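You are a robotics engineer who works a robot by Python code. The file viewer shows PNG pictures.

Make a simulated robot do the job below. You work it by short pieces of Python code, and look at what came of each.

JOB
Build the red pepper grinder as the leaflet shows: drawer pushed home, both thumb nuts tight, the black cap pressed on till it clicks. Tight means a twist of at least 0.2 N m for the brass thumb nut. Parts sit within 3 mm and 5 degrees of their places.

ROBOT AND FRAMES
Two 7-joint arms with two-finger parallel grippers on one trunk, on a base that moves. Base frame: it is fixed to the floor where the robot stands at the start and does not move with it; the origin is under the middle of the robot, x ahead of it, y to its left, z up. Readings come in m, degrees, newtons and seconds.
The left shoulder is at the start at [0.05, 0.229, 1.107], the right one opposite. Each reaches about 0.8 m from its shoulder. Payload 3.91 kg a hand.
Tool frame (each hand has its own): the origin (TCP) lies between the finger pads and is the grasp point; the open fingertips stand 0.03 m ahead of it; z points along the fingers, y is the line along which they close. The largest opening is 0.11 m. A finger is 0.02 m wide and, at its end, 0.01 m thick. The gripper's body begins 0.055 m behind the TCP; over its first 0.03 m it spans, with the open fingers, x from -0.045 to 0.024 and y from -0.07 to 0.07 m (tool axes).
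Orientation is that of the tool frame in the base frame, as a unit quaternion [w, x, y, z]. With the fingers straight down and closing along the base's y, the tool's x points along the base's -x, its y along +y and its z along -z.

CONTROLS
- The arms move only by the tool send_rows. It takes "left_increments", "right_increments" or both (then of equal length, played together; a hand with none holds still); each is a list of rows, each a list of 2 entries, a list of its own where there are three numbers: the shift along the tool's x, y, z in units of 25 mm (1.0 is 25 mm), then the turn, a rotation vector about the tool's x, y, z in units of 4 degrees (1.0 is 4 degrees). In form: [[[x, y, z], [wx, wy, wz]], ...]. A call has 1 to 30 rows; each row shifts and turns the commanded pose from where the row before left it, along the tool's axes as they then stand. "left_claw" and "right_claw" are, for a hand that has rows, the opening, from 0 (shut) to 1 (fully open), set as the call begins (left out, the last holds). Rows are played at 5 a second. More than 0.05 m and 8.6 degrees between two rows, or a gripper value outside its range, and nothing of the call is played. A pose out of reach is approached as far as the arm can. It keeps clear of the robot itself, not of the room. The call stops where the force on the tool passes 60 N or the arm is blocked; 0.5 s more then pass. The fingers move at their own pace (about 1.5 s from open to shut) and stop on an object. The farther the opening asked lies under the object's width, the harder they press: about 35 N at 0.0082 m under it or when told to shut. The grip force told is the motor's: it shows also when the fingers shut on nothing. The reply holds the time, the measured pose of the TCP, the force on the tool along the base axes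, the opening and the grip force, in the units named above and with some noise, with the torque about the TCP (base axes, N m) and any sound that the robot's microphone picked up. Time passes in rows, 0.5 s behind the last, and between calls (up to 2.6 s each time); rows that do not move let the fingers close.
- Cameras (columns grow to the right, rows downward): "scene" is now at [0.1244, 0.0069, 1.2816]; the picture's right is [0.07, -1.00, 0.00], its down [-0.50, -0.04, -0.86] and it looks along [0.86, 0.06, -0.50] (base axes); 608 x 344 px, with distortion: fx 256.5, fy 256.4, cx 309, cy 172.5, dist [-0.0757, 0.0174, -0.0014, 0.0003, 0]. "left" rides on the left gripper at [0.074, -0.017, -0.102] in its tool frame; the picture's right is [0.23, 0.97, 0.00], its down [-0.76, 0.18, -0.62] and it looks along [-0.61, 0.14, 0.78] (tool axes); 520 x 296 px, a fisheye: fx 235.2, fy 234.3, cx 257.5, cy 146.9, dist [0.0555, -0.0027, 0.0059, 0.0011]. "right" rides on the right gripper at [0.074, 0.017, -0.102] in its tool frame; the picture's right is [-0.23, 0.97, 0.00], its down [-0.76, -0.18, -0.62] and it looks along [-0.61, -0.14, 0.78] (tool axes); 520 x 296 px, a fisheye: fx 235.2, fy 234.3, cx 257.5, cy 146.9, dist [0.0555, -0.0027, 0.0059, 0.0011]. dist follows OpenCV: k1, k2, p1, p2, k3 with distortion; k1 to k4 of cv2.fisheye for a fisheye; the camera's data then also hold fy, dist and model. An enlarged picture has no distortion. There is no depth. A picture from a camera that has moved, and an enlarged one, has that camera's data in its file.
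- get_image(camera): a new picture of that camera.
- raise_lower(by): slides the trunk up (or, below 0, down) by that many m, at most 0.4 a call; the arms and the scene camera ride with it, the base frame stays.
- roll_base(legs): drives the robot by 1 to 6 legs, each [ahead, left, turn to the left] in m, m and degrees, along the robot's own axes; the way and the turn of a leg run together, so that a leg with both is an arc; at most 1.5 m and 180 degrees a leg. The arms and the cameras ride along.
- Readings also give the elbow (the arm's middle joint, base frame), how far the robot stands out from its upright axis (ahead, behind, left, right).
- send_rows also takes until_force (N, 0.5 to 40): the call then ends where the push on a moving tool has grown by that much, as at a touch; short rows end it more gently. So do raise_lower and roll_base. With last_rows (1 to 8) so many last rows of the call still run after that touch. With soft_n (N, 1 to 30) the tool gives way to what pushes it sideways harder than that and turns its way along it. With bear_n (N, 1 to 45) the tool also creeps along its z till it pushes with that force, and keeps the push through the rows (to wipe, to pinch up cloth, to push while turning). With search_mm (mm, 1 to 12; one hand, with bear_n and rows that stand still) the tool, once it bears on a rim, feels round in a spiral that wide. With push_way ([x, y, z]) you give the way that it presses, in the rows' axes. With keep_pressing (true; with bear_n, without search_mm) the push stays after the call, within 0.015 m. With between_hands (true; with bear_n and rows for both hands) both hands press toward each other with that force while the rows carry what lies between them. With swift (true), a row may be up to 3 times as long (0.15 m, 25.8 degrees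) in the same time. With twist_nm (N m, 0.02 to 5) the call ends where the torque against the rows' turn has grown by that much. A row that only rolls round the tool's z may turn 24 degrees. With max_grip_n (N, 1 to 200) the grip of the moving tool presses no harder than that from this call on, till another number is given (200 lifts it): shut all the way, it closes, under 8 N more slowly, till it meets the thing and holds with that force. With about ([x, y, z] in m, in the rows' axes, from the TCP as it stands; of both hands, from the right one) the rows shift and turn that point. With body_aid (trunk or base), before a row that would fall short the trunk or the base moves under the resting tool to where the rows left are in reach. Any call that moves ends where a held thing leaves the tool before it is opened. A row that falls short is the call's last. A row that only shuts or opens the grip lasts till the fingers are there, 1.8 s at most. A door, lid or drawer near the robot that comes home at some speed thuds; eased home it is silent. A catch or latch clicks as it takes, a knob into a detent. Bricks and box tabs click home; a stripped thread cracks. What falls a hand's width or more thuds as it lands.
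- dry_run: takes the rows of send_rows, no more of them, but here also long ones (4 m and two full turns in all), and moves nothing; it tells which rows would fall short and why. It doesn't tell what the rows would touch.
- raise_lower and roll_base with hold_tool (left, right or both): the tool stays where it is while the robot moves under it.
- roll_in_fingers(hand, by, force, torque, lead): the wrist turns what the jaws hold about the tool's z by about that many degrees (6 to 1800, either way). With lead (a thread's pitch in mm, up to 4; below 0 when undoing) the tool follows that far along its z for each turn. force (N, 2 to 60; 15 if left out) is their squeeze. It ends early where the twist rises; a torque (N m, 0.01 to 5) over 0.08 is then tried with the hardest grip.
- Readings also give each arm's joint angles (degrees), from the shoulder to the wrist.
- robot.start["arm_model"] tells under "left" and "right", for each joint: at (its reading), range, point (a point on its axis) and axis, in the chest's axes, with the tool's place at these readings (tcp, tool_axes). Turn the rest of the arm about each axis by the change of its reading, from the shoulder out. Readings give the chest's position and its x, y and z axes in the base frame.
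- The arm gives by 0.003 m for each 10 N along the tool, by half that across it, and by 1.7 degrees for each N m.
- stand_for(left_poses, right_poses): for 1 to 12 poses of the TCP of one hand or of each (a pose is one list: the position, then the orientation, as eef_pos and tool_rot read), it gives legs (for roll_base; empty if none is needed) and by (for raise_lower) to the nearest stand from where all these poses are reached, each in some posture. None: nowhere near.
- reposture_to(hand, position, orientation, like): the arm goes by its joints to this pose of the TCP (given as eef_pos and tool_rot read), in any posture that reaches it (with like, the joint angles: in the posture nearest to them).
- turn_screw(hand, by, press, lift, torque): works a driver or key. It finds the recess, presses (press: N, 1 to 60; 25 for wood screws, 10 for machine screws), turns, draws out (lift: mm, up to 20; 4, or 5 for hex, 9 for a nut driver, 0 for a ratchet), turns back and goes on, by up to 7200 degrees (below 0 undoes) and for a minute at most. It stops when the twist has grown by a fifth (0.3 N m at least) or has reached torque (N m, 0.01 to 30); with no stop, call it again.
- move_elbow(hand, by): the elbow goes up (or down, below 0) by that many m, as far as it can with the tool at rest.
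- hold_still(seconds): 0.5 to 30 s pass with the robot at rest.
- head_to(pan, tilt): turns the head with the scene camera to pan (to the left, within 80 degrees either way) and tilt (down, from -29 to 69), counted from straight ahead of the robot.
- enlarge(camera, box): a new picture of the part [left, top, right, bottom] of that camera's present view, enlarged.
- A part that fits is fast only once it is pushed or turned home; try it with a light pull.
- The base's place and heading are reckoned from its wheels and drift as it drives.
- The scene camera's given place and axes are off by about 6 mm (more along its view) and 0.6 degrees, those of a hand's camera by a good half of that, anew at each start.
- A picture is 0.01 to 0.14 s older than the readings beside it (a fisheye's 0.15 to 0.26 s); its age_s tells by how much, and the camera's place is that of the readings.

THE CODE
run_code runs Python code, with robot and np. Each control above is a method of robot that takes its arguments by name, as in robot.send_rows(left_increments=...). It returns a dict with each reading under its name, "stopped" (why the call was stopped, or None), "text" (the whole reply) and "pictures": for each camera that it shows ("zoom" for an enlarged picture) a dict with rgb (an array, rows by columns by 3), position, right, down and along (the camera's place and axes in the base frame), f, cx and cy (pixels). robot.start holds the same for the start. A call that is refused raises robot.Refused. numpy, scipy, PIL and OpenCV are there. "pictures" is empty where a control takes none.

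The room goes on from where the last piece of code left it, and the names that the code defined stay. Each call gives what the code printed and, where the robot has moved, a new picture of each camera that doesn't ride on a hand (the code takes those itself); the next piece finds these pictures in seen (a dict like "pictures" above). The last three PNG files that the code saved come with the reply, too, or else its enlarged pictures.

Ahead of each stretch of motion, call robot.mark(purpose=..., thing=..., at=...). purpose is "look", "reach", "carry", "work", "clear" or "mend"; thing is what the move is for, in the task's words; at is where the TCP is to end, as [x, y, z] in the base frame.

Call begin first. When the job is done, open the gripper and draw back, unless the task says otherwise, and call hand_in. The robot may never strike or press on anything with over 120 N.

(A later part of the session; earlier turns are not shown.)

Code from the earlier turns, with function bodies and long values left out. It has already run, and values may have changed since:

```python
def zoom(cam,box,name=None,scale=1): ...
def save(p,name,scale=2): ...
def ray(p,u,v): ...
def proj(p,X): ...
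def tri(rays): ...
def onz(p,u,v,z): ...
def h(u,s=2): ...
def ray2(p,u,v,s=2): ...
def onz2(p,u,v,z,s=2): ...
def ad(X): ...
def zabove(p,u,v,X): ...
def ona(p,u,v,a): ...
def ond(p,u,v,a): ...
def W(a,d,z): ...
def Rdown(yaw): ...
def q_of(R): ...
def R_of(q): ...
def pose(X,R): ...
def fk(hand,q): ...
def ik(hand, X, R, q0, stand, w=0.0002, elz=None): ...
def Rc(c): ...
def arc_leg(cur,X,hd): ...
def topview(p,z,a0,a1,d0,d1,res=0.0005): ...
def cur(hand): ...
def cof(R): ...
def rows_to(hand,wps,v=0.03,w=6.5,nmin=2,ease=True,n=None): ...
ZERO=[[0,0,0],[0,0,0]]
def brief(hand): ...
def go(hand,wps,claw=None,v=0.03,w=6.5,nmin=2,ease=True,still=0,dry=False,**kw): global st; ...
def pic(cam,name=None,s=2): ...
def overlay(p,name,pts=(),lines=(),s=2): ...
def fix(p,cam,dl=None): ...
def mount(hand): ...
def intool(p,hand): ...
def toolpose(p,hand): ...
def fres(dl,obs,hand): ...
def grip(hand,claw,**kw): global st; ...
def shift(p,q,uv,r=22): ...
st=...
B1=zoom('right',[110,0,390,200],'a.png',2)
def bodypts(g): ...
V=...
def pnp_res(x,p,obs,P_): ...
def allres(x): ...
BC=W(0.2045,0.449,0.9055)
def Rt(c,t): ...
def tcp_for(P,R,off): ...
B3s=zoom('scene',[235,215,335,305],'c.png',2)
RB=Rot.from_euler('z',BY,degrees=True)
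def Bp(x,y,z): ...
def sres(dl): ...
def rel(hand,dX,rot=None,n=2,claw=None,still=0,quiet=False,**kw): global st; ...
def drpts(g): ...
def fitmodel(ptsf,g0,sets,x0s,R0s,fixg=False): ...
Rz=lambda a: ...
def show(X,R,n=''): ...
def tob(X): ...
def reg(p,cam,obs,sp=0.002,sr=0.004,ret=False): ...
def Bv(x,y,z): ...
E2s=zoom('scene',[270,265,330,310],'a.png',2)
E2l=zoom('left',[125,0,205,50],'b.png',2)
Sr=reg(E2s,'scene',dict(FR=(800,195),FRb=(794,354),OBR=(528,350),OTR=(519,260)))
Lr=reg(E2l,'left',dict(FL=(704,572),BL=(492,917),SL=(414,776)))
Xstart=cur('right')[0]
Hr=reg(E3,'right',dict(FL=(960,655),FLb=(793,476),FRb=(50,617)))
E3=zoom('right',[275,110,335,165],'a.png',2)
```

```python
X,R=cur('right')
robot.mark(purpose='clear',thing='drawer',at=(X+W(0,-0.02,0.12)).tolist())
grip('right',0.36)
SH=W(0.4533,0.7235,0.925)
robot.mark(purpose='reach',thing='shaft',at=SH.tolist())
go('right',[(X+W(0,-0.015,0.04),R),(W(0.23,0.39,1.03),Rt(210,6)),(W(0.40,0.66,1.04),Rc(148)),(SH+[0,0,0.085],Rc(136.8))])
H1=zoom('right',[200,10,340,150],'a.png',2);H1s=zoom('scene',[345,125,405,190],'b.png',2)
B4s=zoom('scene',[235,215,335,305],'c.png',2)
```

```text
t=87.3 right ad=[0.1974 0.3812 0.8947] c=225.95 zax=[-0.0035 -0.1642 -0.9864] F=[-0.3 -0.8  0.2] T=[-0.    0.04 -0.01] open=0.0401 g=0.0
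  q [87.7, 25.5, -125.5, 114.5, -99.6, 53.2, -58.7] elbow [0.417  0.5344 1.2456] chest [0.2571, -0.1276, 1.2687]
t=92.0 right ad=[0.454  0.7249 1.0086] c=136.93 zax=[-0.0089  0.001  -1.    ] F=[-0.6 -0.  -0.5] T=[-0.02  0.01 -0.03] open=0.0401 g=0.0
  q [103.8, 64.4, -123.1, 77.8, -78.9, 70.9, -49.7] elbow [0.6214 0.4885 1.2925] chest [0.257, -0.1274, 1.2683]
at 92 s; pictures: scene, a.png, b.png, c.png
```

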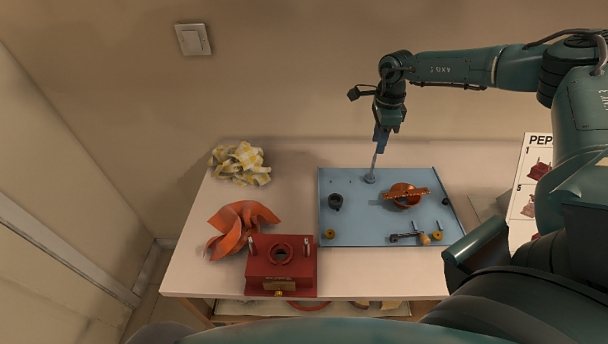

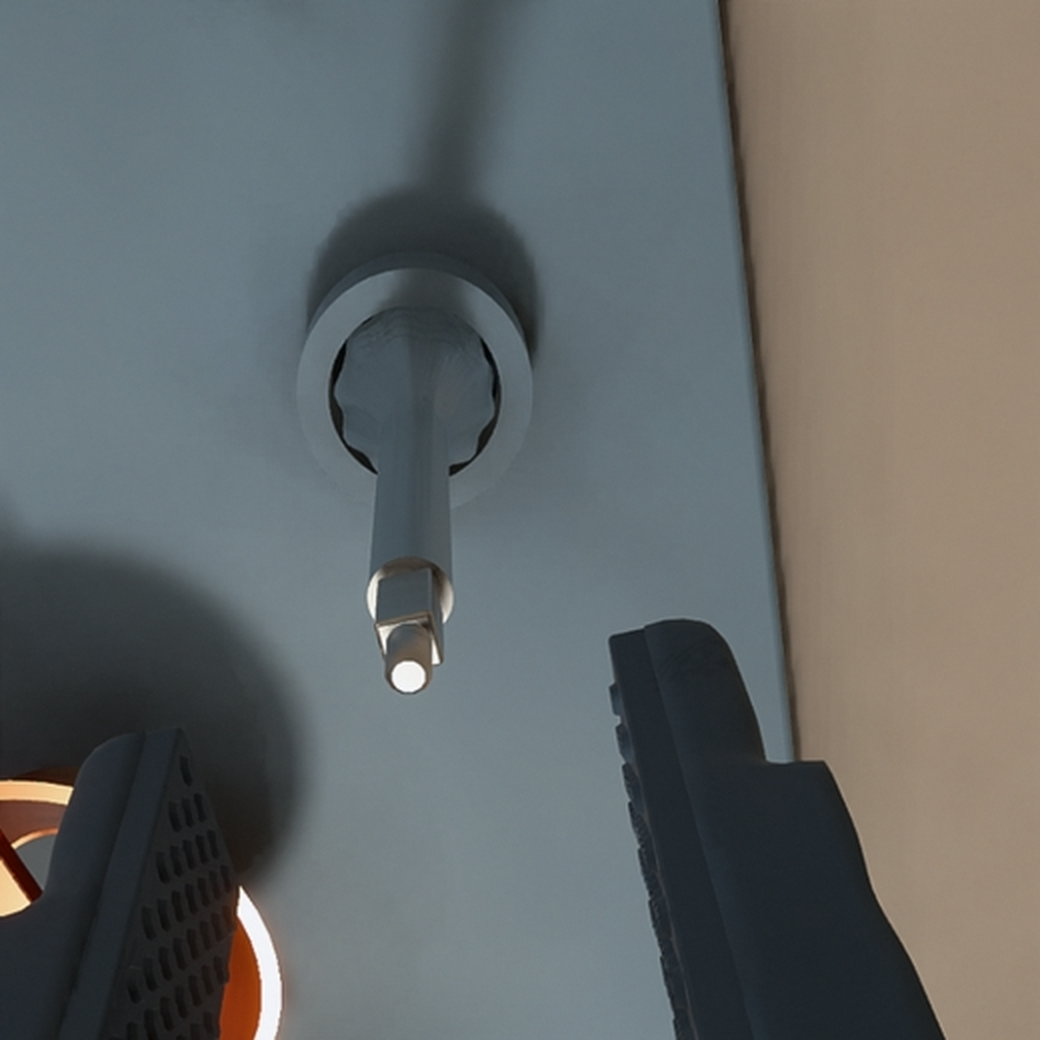

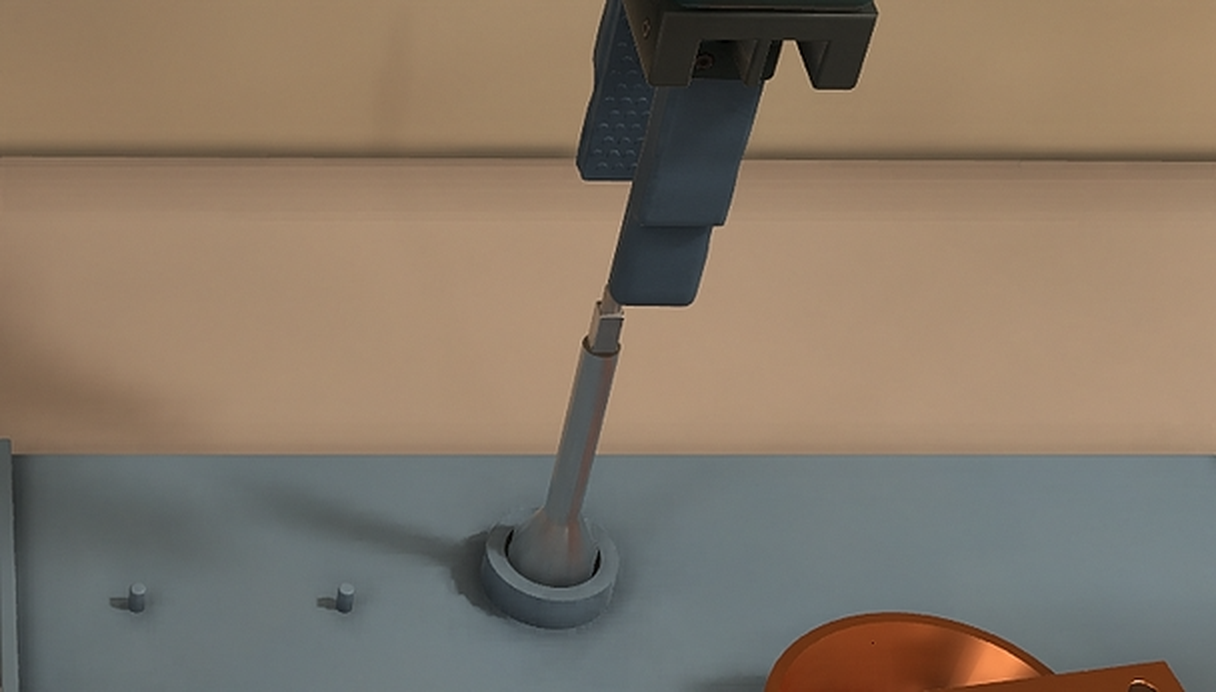

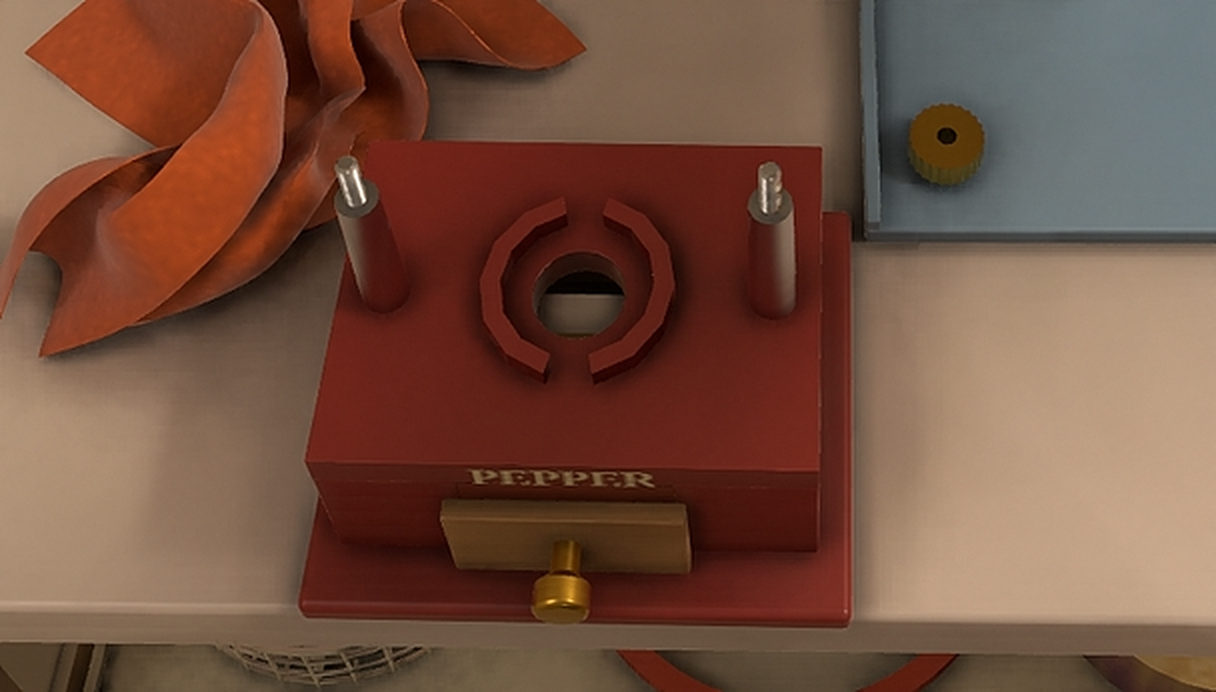

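```python
A=fix(H1,'right');S=fix(H1s,'scene');Xc,Rcam=toolpose(H1,'right');show(Xc,Rcam)
for u1,u2 in [((414,388),(552,553)),((410,601),(602,345))]:
    X_,e=tri([ray2(A,*u1),ray2(S,*u2)]);print(ad(X_),e)
print(ad(onz2(A,408,677,0.962)))
H1b=zoom('right',[250,72,275,104],'a.png',2)
def circ(p,uvs,z,s=2):
    X=np.array([onz2(p,*uv,z,s) for uv in uvs]);A_=np.c_[2*X[:,:2],np.ones(len(X))];c=np.linalg.lstsq(A_,(X[:,:2]**2).sum(1),rcond=None)[0]
    return np.r_[c[:2],z],2*np.sqrt(c[2]+c[:2]@c[:2])
print(circ(A,[(329,390),(501,385),(350,336),(480,335),(360,461),(470,461)],0.859))
print(circ(A,[(334,388),(497,392),(346,347),(343,432),(482,437),(462,463)],0.856))
c_,d_=circ(fix(B1,'right'),[(488,650),(627,645),(556,590),(560,706)],BC[2]);print(tob(c_),d_)
```

```text
[0.454  0.7244 1.0084] yaw 136.83 up [-0.0113  0.0014 -0.9999]
[0.4523 0.7245 0.8581] [1.48, 1.48]
[0.4535 0.724  0.9386] [0.65, 0.65]
[0.4515 0.7243 0.962 ]
(array([0.8181, 0.2448, 0.859 ]), np.float64(0.027118815369921577))
(array([0.8184, 0.2442, 0.856 ]), np.float64(0.02605837383466011))
[0.0001 0.0002 0.    ] 0.02752545274873166
at 92 s; pictures: a.png
```

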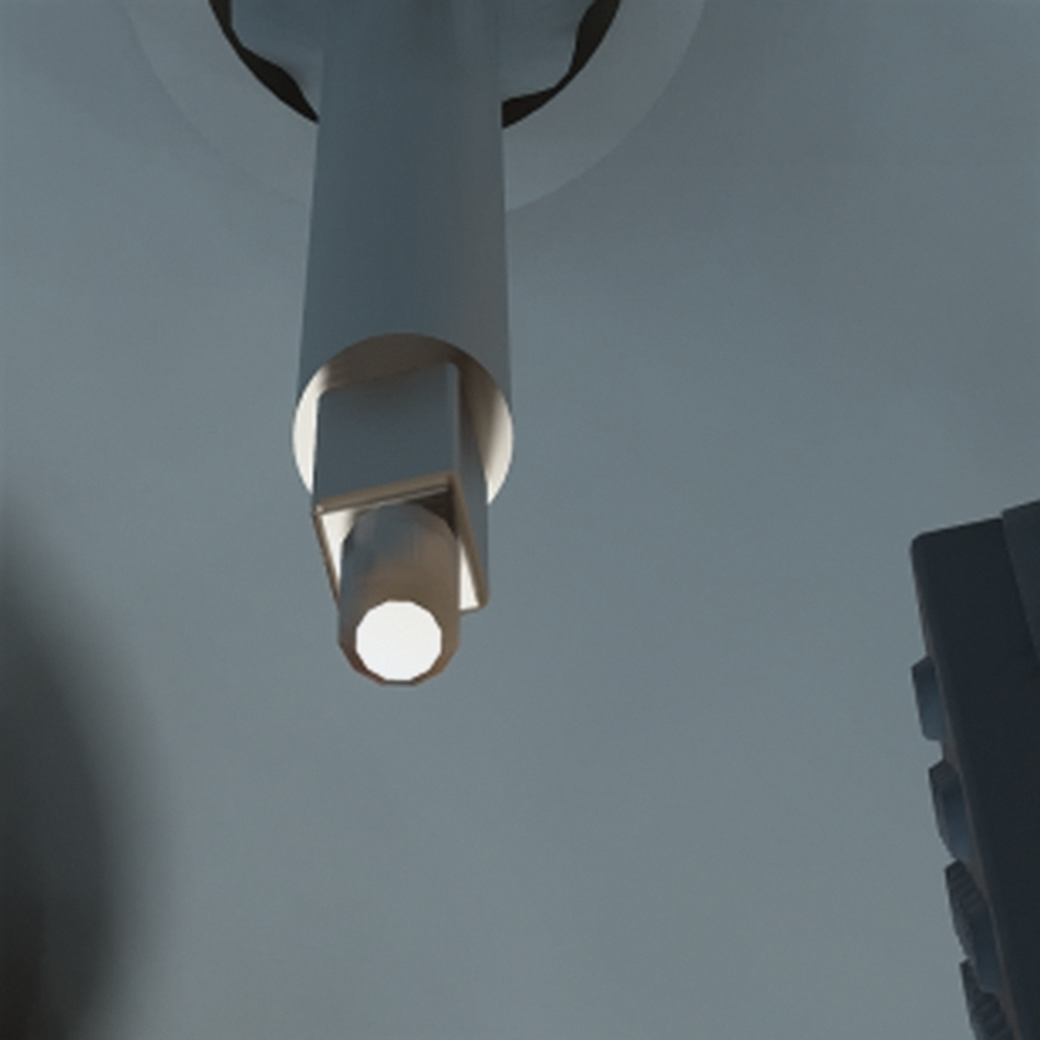

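```python
A=fix(H1b,'right');q=[onz2(A,*uv,0.952) for uv in [(313,512),(453,478),(487,606)]]
az=lambda d:np.degrees(np.arctan2(d[1],d[0]))
print(az(q[1]-q[0]),az(q[2]-q[1]),np.linalg.norm(q[1]-q[0]),np.linalg.norm(q[2]-q[1]),circ(A,[(293,440),(513,435),(403,333)],0.939)[1],circ(A,[(338,640),(460,638),(398,686)],0.961)[1])
SH=W(0.4528,0.7243,0.925)
go('right',[(SH,Rc(136.8))],v=0.018)
if np.linalg.norm(st['right_contact_force'])<3:
    grip('right',0)
    H2=zoom('right',[200,30,340,190])
    Tz=BC+[0,0,0.077+0.018]
    robot.mark(purpose='carry',thing='shaft',at=(BC+[0,0,0.065]).tolist())
    X,R=cur('right')
    go('right',[(X+[0,0,0.02],R)],v=0.006,ease=False)
    if np.linalg.norm(st['right_contact_force'])<4:
        go('right',[(X+W(-0.02,-0.02,0.07),R),(W(0.225,0.56,1.025),R),(Tz+[0,0,0.012],Rc(136.8)),(Tz,Rc(136.8))])
    H3=zoom('right',[140,0,380,180],'a.png',2);H3s=zoom('scene',[235,215,335,305],'b.png',2)
```

```text
48.32499097794403 -41.58371380224924 0.006174815726323146 0.006016270183536245 0.010070039723596266 0.005108494782923346
t=93.8 right ad=[0.4544 0.7256 0.9241] c=137.08 zax=[ 0.0002 -0.0063 -1.    ] F=[-0.3 -1.  -0.2] T=[ 0.03 -0.    0.  ] open=0.0401 g=0.1
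  q [91.2, 59.7, -123.0, 71.3, -77.6, 60.4, -51.5] elbow [0.5969 0.5081 1.2612] chest [0.257, -0.1274, 1.2682]
t=94.5 right ad=[0.4544 0.7258 0.9241] c=137.08 zax=[ 0.0002 -0.0063 -1.    ] F=[ 0.6 -0.5 -0.9] T=[ 0.04  0.03 -0.02] open=0.0094 g=34.8
  q [91.2, 59.7, -123.0, 71.3, -77.7, 60.4, -51.4] elbow [0.5938 0.5071 1.2604] chest [0.257, -0.1274, 1.2683]
t=95.6 right ad=[0.4541 0.7226 0.9447] c=137.08 zax=[ 0.0002 -0.0063 -1.    ] F=[ 0.1  0.1 -1.5] T=[ 0.01 -0.    0.01] open=0.0091 g=35.1
  q [93.9, 61.3, -122.5, 73.5, -78.6, 63.1, -50.6] elbow [0.6041 0.5007 1.2679] chest [0.2571, -0.1275, 1.2682]
t=99.4 right ad=[0.2013 0.4512 0.9995] c=136.57 zax=[ 0.  0. -1.] F=[ 0.7  0.3 -1.7] T=[-0.   -0.01  0.  ] open=0.0091 g=35.3
  q [102.6, 33.0, -120.0, 119.1, -91.7, 64.8, 24.6] elbow [0.4604 0.5369 1.3172] chest [0.2575, -0.1272, 1.269]
at 99 s; pictures: scene, a.png, b.png
```

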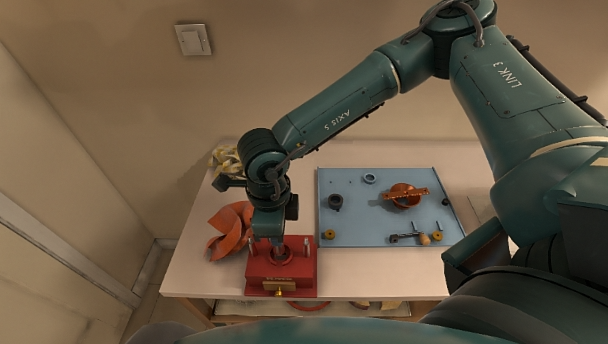

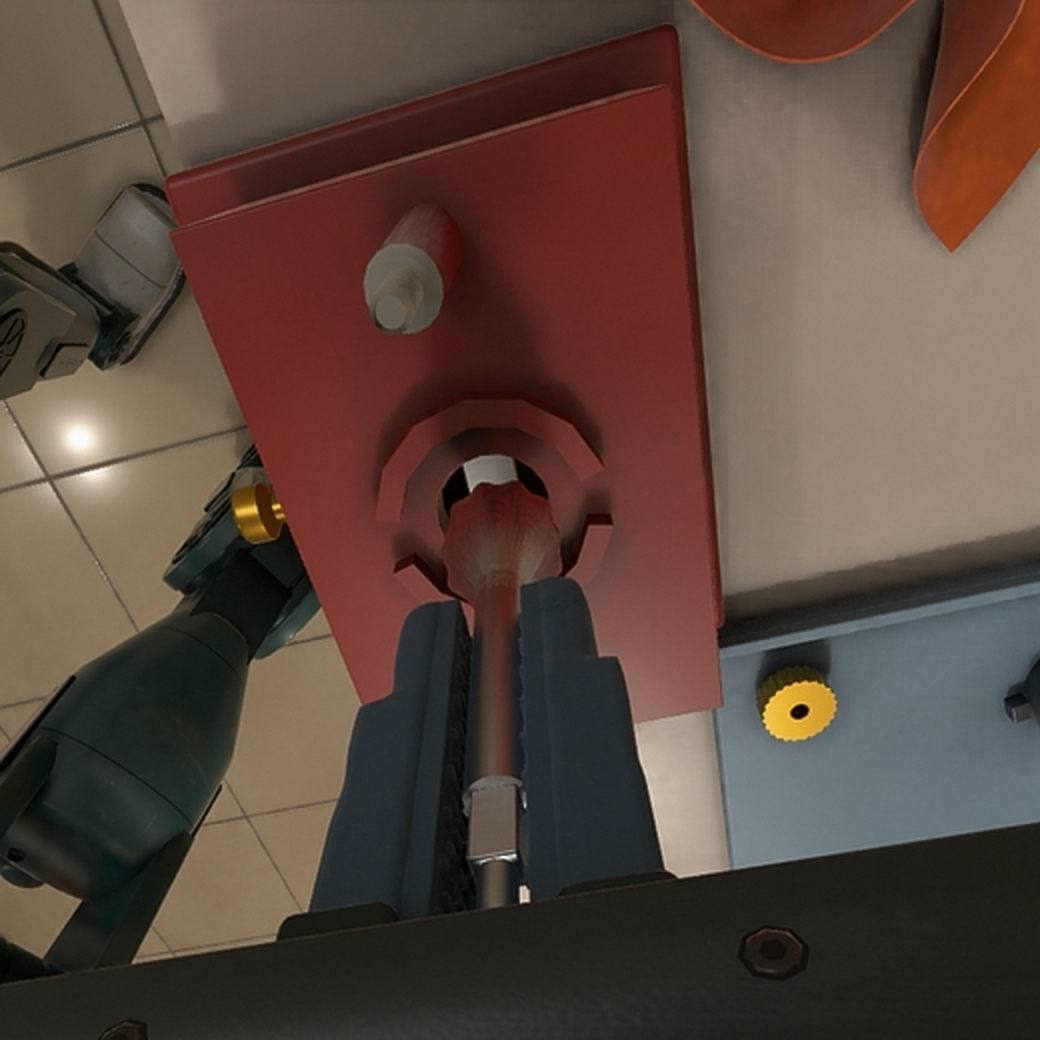

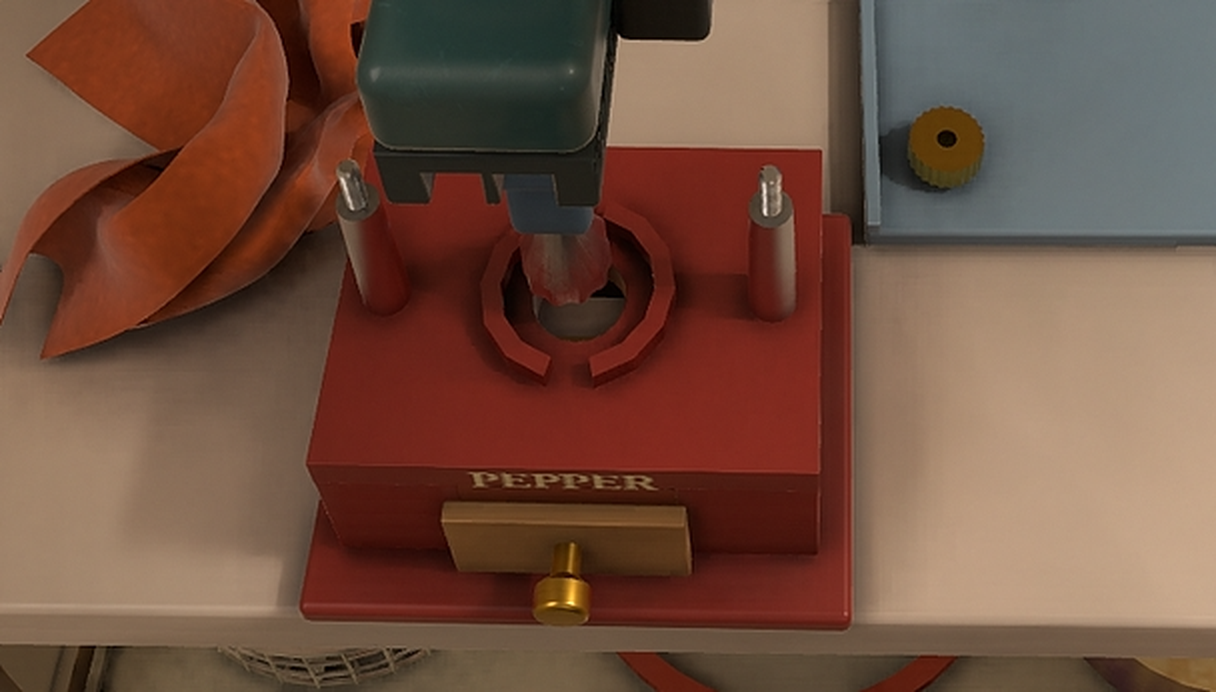

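```python
Hr=reg(H3,'right',dict(FL=(169,233),BL=(669,84),BR=(722,707),SL=(391,313),PL=(404,288)))
SREF=dict(FL=(306,463),BR=(822,150),FR=(820,472),SL=(347,165),SR=(770,171),PL=(358,202),PR=(771,208),FRb=(817,553))
Sr=reg(H3s,'scene',SREF)
for z in (0.018,0.021,0.024):
    c1,d1=circ(Hr,[(442,547),(561,540),(502,481)],BC[2]+z);c2,d2=circ(Sr,[(521,255),(612,260),(566,305)],BC[2]+z);print(tob(c1),d1,tob(c2),d2)
print(tob(circ(Hr,[(463,803),(528,800),(495,775)],0.9995+0.015)[0]))
```

```text
reg right [ 0.0004  0.0019 -0.0034 -0.0063 -0.0001  0.0007] 1.0
reg scene [-0.001  -0.0002 -0.0014  0.0001  0.0026  0.0018] 1.1
[0.0001 0.0016 0.018 ] 0.027026419590558248 [-0.0028  0.0014  0.018 ] 0.026429780614451392
[-0.0012  0.0019  0.021 ] 0.026574933538268824 [-0.0023 -0.0002  0.021 ] 0.026270382777365472
[-0.0024  0.0022  0.024 ] 0.02612344748596107 [-0.0019 -0.0019  0.024 ] 0.026110984940277426
[-0.0006  0.0012  0.109 ]
at 99 s; pictures: none, as the robot has not moved
```

```python
rel('right',Bv(0.0019,-0.0016,-0.015),rot=[0,0,-0.8],n=3)
H4=zoom('right',[215,55,295,135],'a.png',2);H4s=zoom('scene',[258,232,308,272],'b.png',2)
```

```text
t=100.3 right ad=[0.2033 0.4496 0.9834] c=135.59 zax=[ 0.0007 -0.0019 -1.    ] F=[-0.3 -0.3 -0.6] T=[-0.07  0.02  0.01] open=0.0091 g=34.9
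  q [100.6, 32.8, -121.1, 118.6, -94.2, 63.5, 26.3] elbow [0.4591 0.5398 1.3096] chest [0.2574, -0.1273, 1.269]
at 100 s; pictures: scene, a.png, b.png
```

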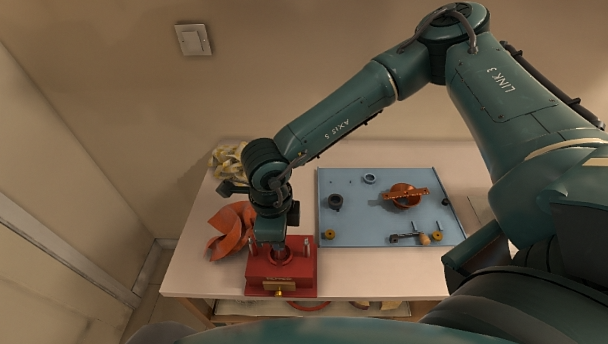

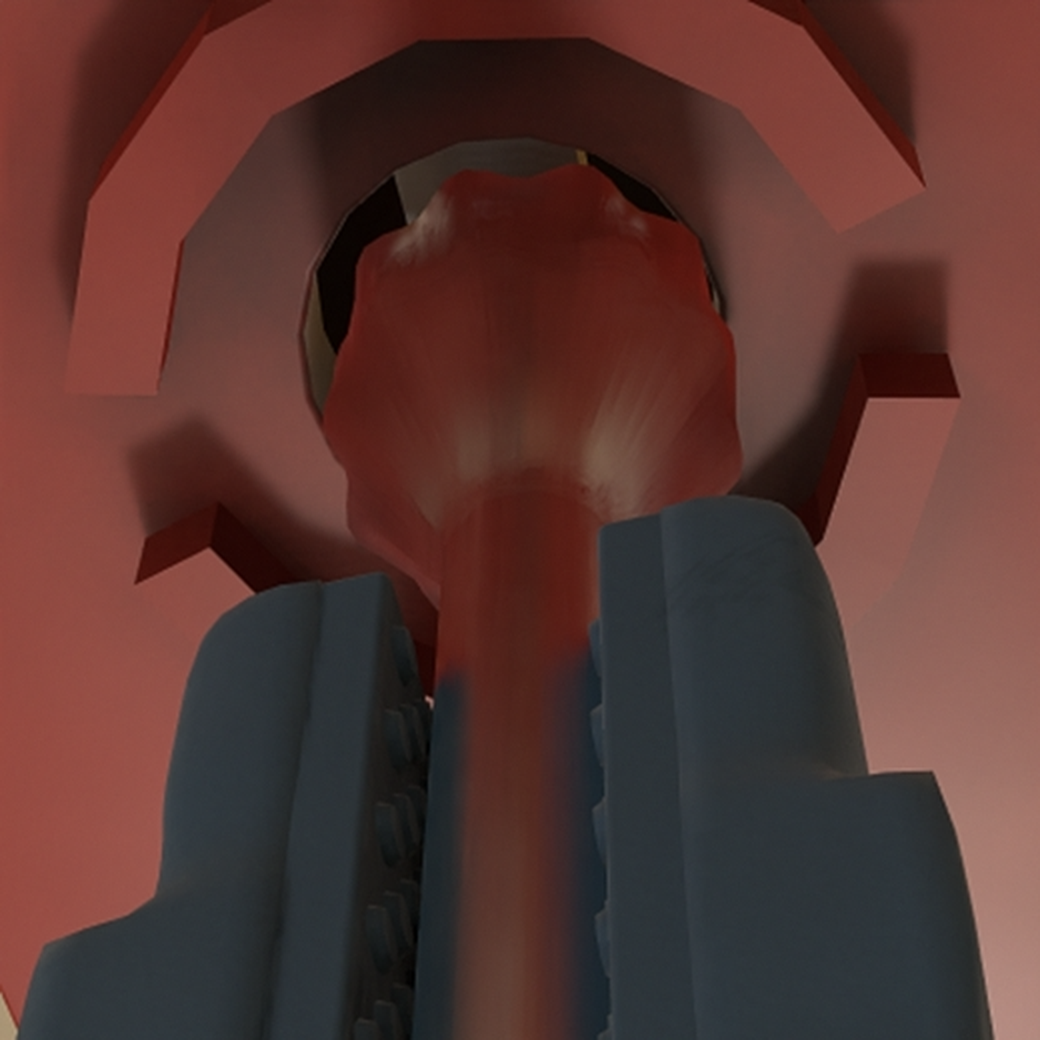

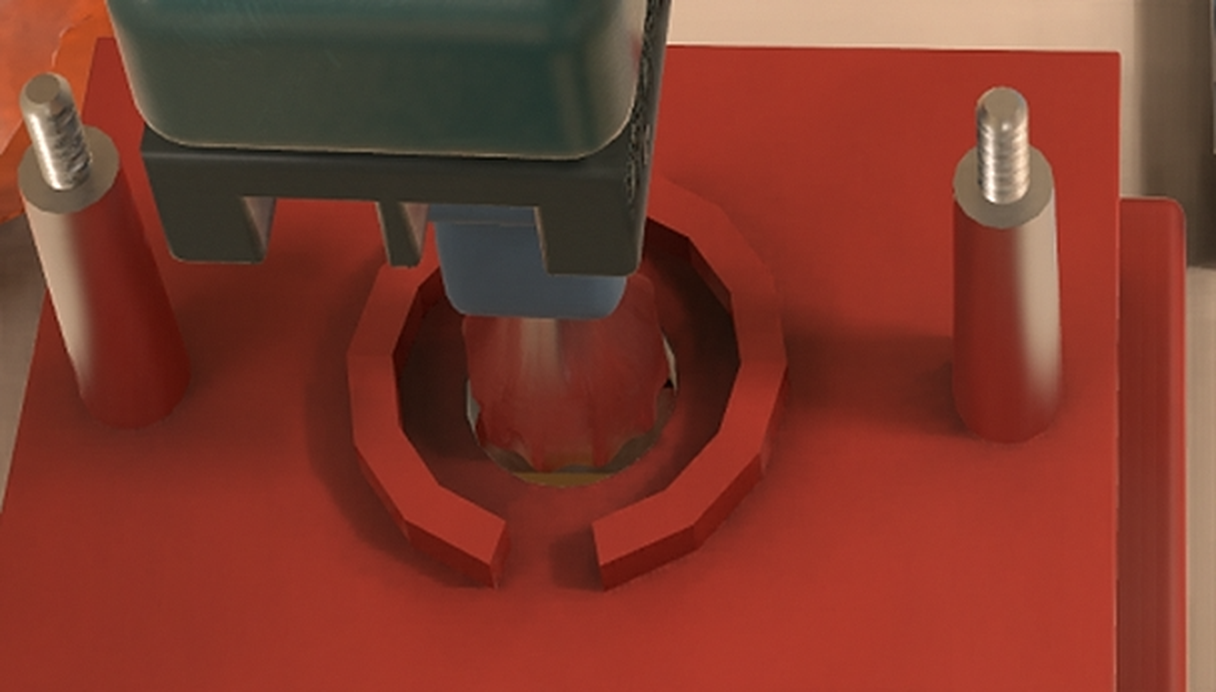

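```python
def relpath(hand,steps,claw=None,still=0,**kw):
    global st
    X,R=cur(hand);rows=[]
    for dX,n in steps: rows+=[[(R.inv().apply(dX)/n/0.025).tolist(),[0,0,0]]]*n
    k={hand+'_increments':rows+[ZERO]*still};k.update(kw)
    if claw is not None: k[hand+'_claw']=float(claw)
    st=robot.send_rows(**k);brief(hand)
relpath('right',[(Bv(0,-0.0008,-0.0005),1),(Bv(0,0,-0.021),10)],until_force=4)
H5=zoom('right',[215,55,295,135],'a.png',1.5);H5s=zoom('scene',[258,232,308,272],'b.png',1.5)
```

```text
t=102.5 right ad=[0.2046 0.4495 0.9738] c=135.59 zax=[-0.0019 -0.0007 -1.    ] F=[-0.2  0.2  0.4] T=[ 0.01 -0.02 -0.01] open=0.0091 g=35.7
  q [99.2, 32.4, -121.7, 118.0, -95.8, 62.8, 26.8] elbow [0.4543 0.5403 1.3024] chest [0.2574, -0.1275, 1.2689]
   ["stopped in row 9 (right hand): the force on the tool changed by as much as was asked; the commanded pose now lies on the row's line, as far along as the tool got"]
at 103 s; pictures: scene, a.png, b.png
```

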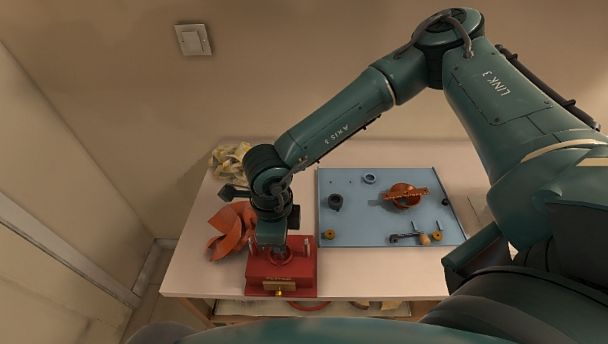

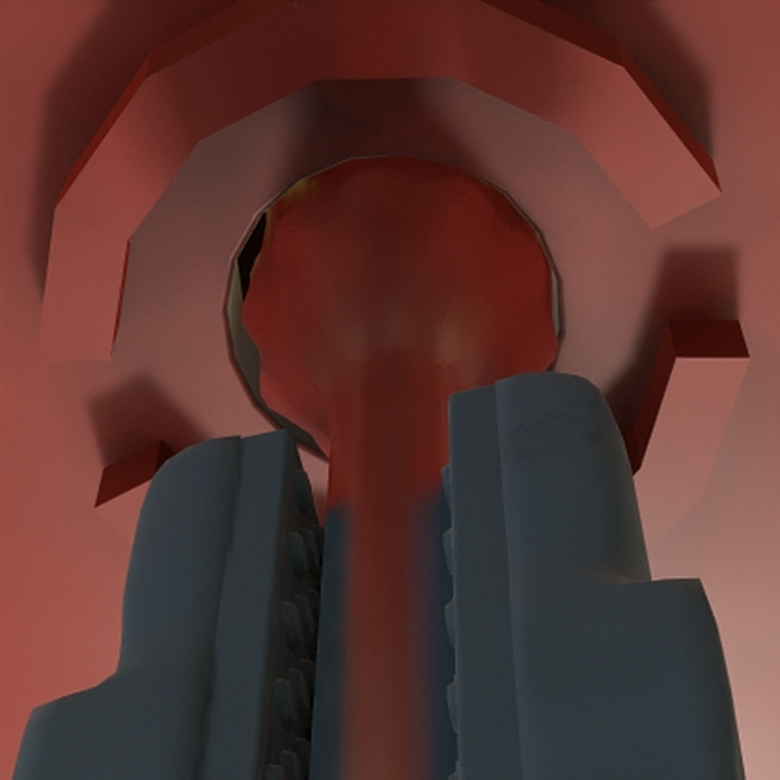

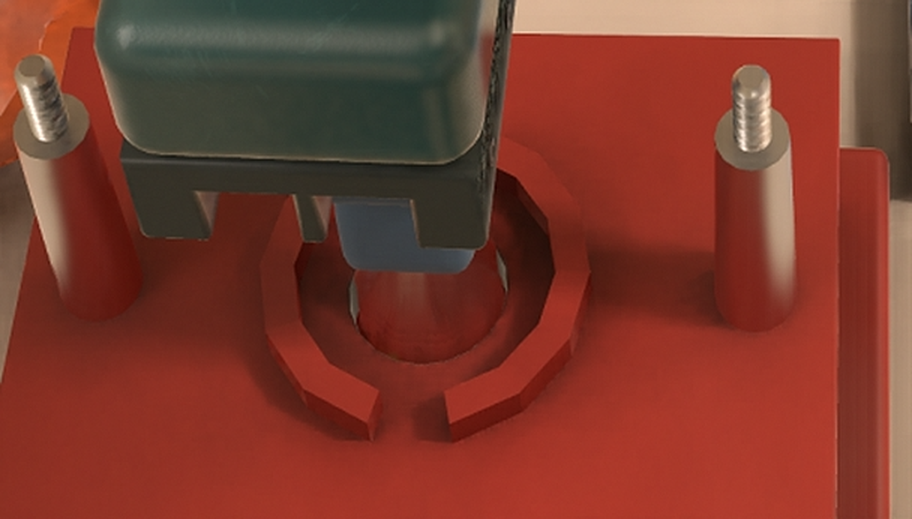

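```python
Sr=reg(B3s,'scene',{k:(v[0],v[1]+2) for k,v in SREF.items()})
for z in (-0.006,-0.008,-0.010,-0.012): print(z,tob(onz2(Sr,580,299,BC[2]+z)),tob(onz2(Sr,580,338,BC[2]+z)))
Hr=reg(B1,'right',V[2][2])
for z in (-0.006,-0.008,-0.010,-0.012): print(z,tob(onz2(Hr,565,672,BC[2]+z)))
Rg=zoom('scene',[315,187,355,220],'a.png',2);Rgl=zoom('left',[70,30,105,62],'b.png',2)
```

```text
reg scene [-0.001   0.0002 -0.0006  0.0004  0.0027  0.0017] 1.1
-0.006 [-0.0008  0.0031 -0.006 ] [ 0.0004 -0.0091 -0.006 ]
-0.008 [-0.0011  0.0041 -0.008 ] [ 0.0001 -0.0081 -0.008 ]
-0.01 [-0.0014  0.0051 -0.01  ] [-0.0002 -0.0071 -0.01  ]
-0.012 [-0.0017  0.0061 -0.012 ] [-0.0004 -0.0061 -0.012 ]
reg right [-0.0001 -0.0004 -0.0004 -0.0028 -0.0014  0.0012] 2.0
-0.006 [ 0.0094 -0.0005 -0.006 ]
-0.008 [ 0.0108 -0.0008 -0.008 ]
-0.01 [ 0.0122 -0.0011 -0.01  ]
-0.012 [ 0.0136 -0.0014 -0.012 ]
at 103 s; pictures: a.png, b.png
```

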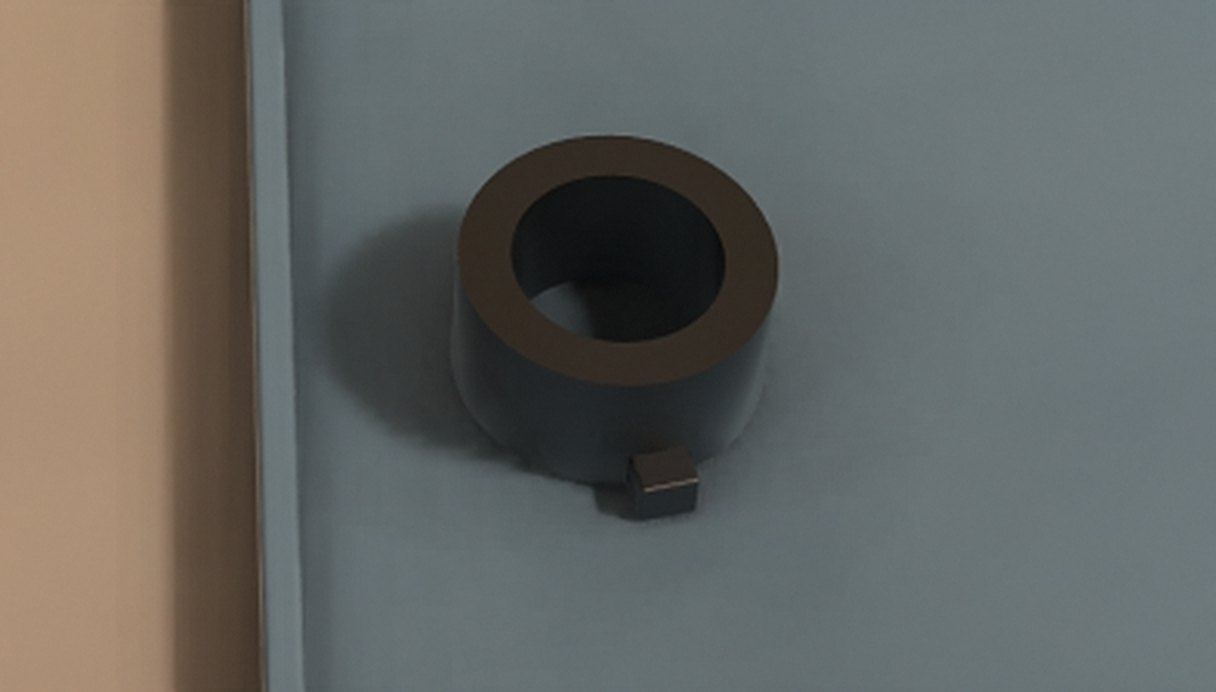

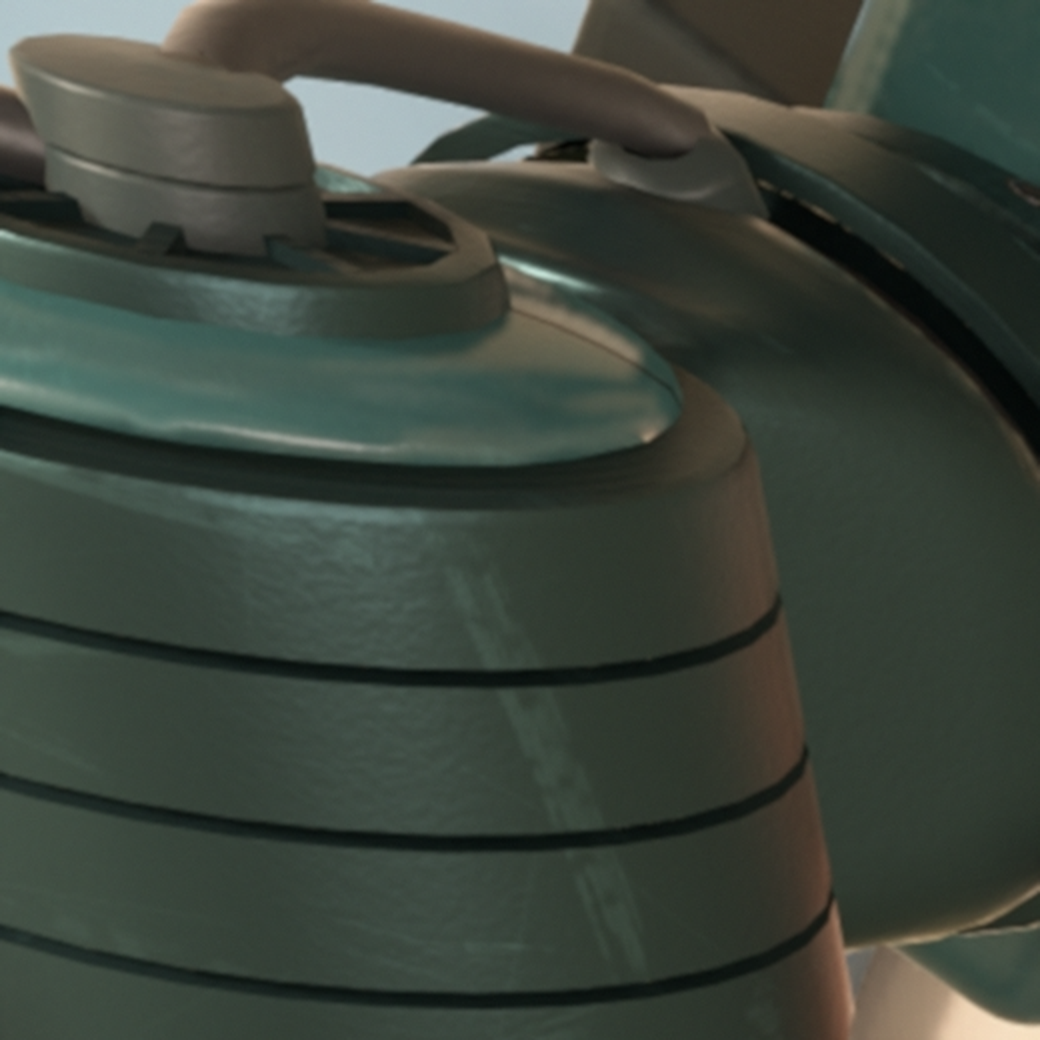

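```python
S=fix(Rg,'scene');zt=0.847
cb,db=circ(S,[(450,355),(478,425),(540,470),(600,482),(730,445),(765,375)],zt);print(ad(cb),db)
for z in (0.870,0.872,0.874):
    ct,dt=circ(S,[(457,255),(779,265),(610,135),(625,386)],z);print(ad(ct),dt)
l1,l2=onz2(S,643,520,zt),onz2(S,697,510,zt);print(az((l1+l2)/2-cb),az(l2-l1),np.linalg.norm(l2-l1),np.linalg.norm((l1+l2)/2-cb),zabove(S,643,491,l1)[2]-zt)
X,R=cur('right')
robot.mark(purpose='clear',thing='shaft',at=(X+[0,0,0.085]).tolist())
grip('right',0.3)
H6=zoom('right',[200,50,340,190],'a.png',1.5)
go('right',[(X+[0,0,0.085],R)],v=0.02)
H7=zoom('right',[150,0,380,150],'b.png',2);H7s=zoom('scene',[235,205,335,295],'c.png',2)
```

```text
[0.3404 0.6323 0.847 ] 0.042794570993700556
[0.3402 0.6308 0.87  ] 0.042692769705126206
[0.3399 0.6292 0.872 ] 0.0425374791153493
[0.3397 0.6275 0.874 ] 0.042382188525554865
-118.15825848497252 -29.476746182739458 0.007447945229513088 0.02721315367165649 0.006244348358819818
t=103.5 right ad=[0.2046 0.4496 0.9738] c=135.59 zax=[-0.0019 -0.0007 -1.    ] F=[0.1 0.5 0.4] T=[-0.01  0.01  0.01] open=0.0332 g=0.0
  q [99.2, 32.4, -121.7, 118.0, -95.8, 62.8, 26.8] elbow [0.4543 0.5403 1.3024] chest [0.2574, -0.1274, 1.269]
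t=105.3 right ad=[0.2035 0.4483 1.0575] c=135.59 zax=[-0.0025  0.0012 -1.    ] F=[ 0.2  0.4 -0.6] T=[ 0.03 -0.01  0.05] open=0.0332 g=0.1
  q [108.2, 35.9, -114.3, 121.7, -84.1, 71.0, 23.7] elbow [0.4774 0.5288 1.3449] chest [0.2574, -0.1275, 1.269]
at 105 s; pictures: scene, a.png, b.png, c.png
```

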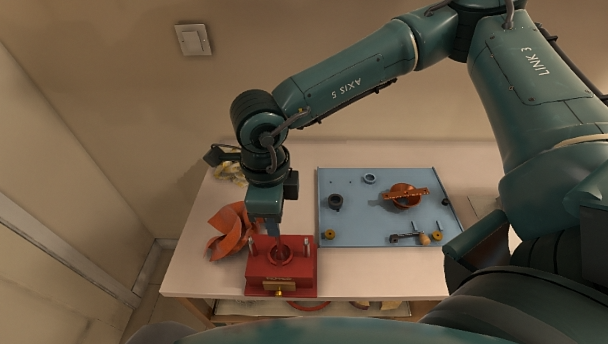

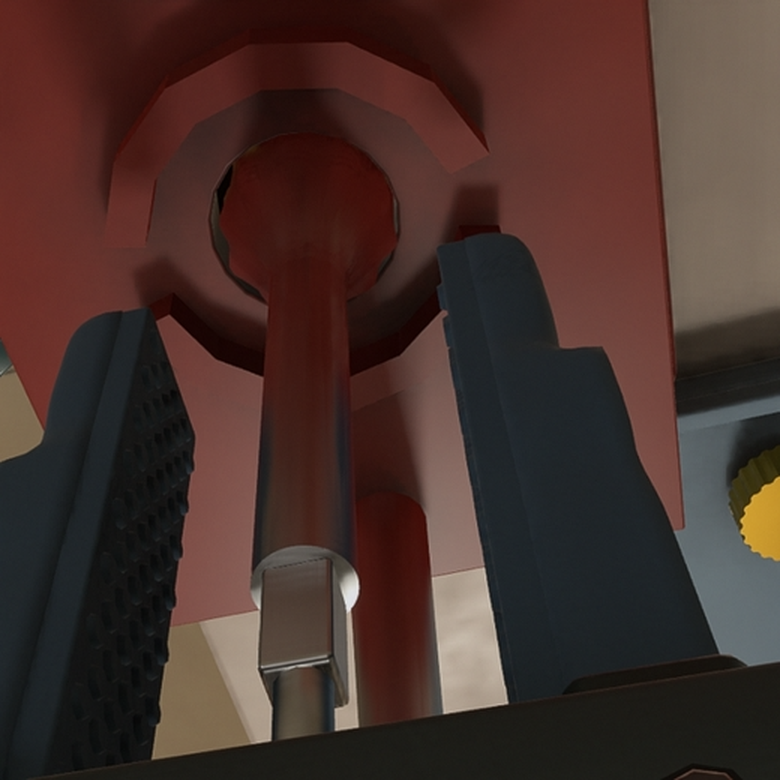

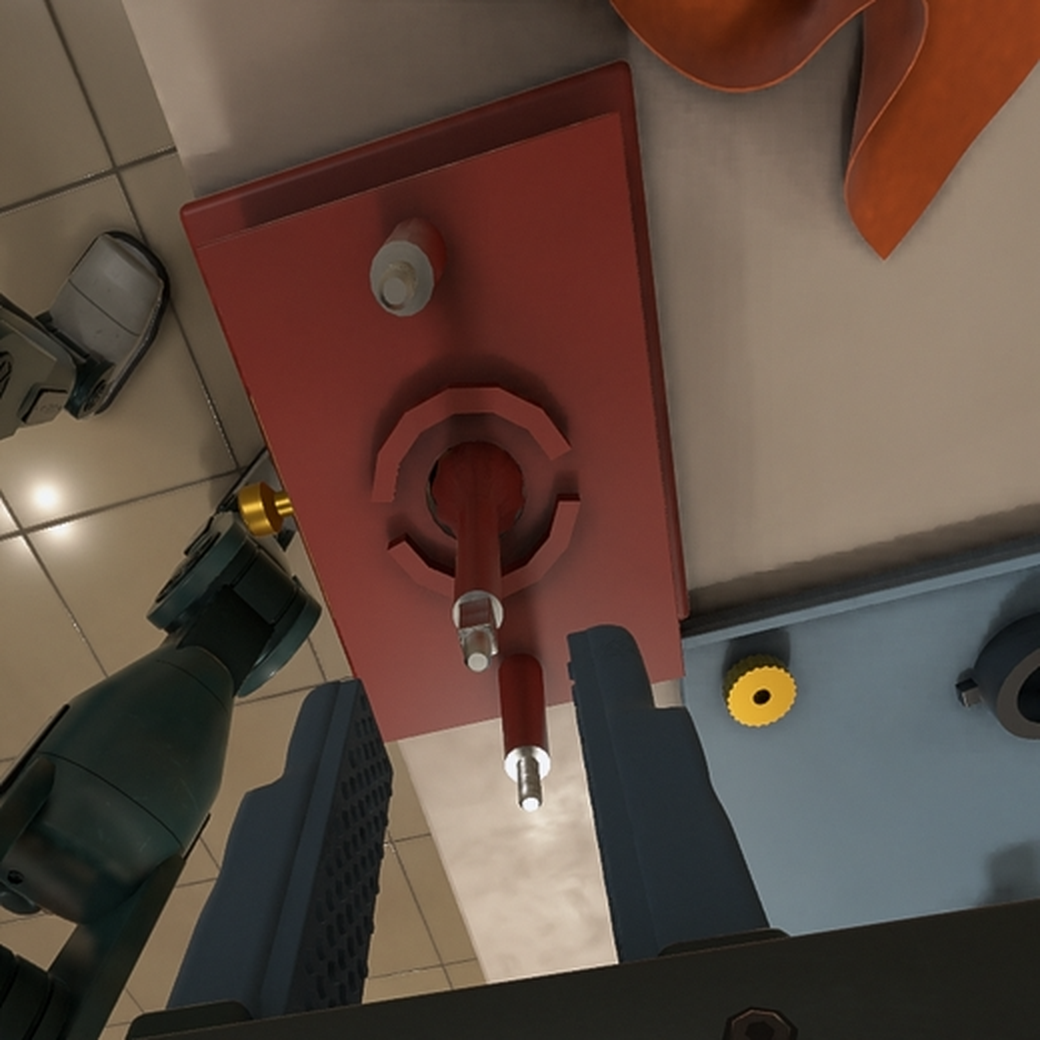

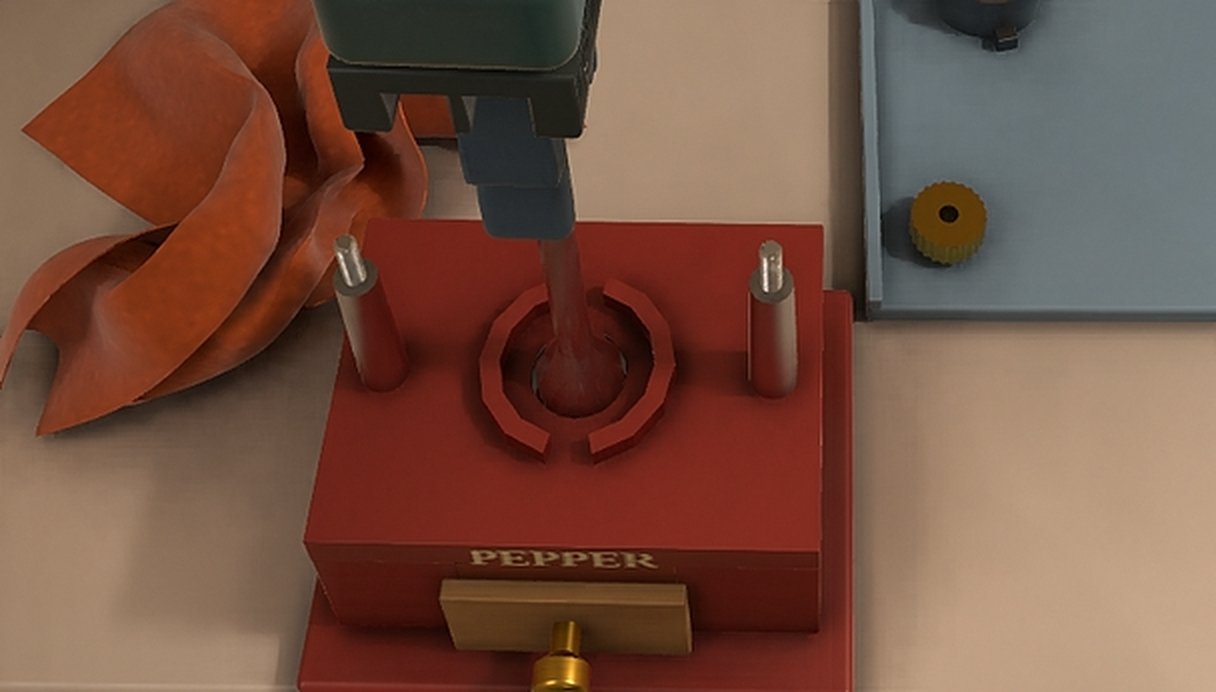

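```python
Rr=Rt(241,25);OFF=[-0.002,0,0.0238];RP=W(0.3403,0.632,zt+0.0175)
robot.mark(purpose='reach',thing='grinding ring',at=tcp_for(RP,Rr,OFF).tolist())
wps=[(W(0.27,0.56,1.04),Rt(180,10)),(tcp_for(RP+[0,0,0.045],Rr,OFF),Rr)]
go('right',wps+[(tcp_for(RP,Rr,OFF),Rr)],dry=True)
go('right',wps,claw=0.56)
G1=zoom('right',[180,50,330,190],'a.png',2);G1s=zoom('scene',[305,175,365,220],'b.png',2);B5s=zoom('scene',[235,205,335,295],'c.png',2)
```

```text
21 every row is in reach
t=109.6 right ad=[0.3388 0.6411 0.9326] c=240.99 zax=[ 0.0959 -0.4112 -0.9065] F=[ 0.1 -0.2  1.8] T=[0.04 0.   0.03] open=0.0612 g=0.0
  q [83.2, 44.0, -111.6, 65.9, -68.5, 84.5, -146.2] elbow [0.5163 0.5333 1.2357] chest [0.2573, -0.1274, 1.2693]
at 110 s; pictures: scene, a.png, b.png, c.png
```

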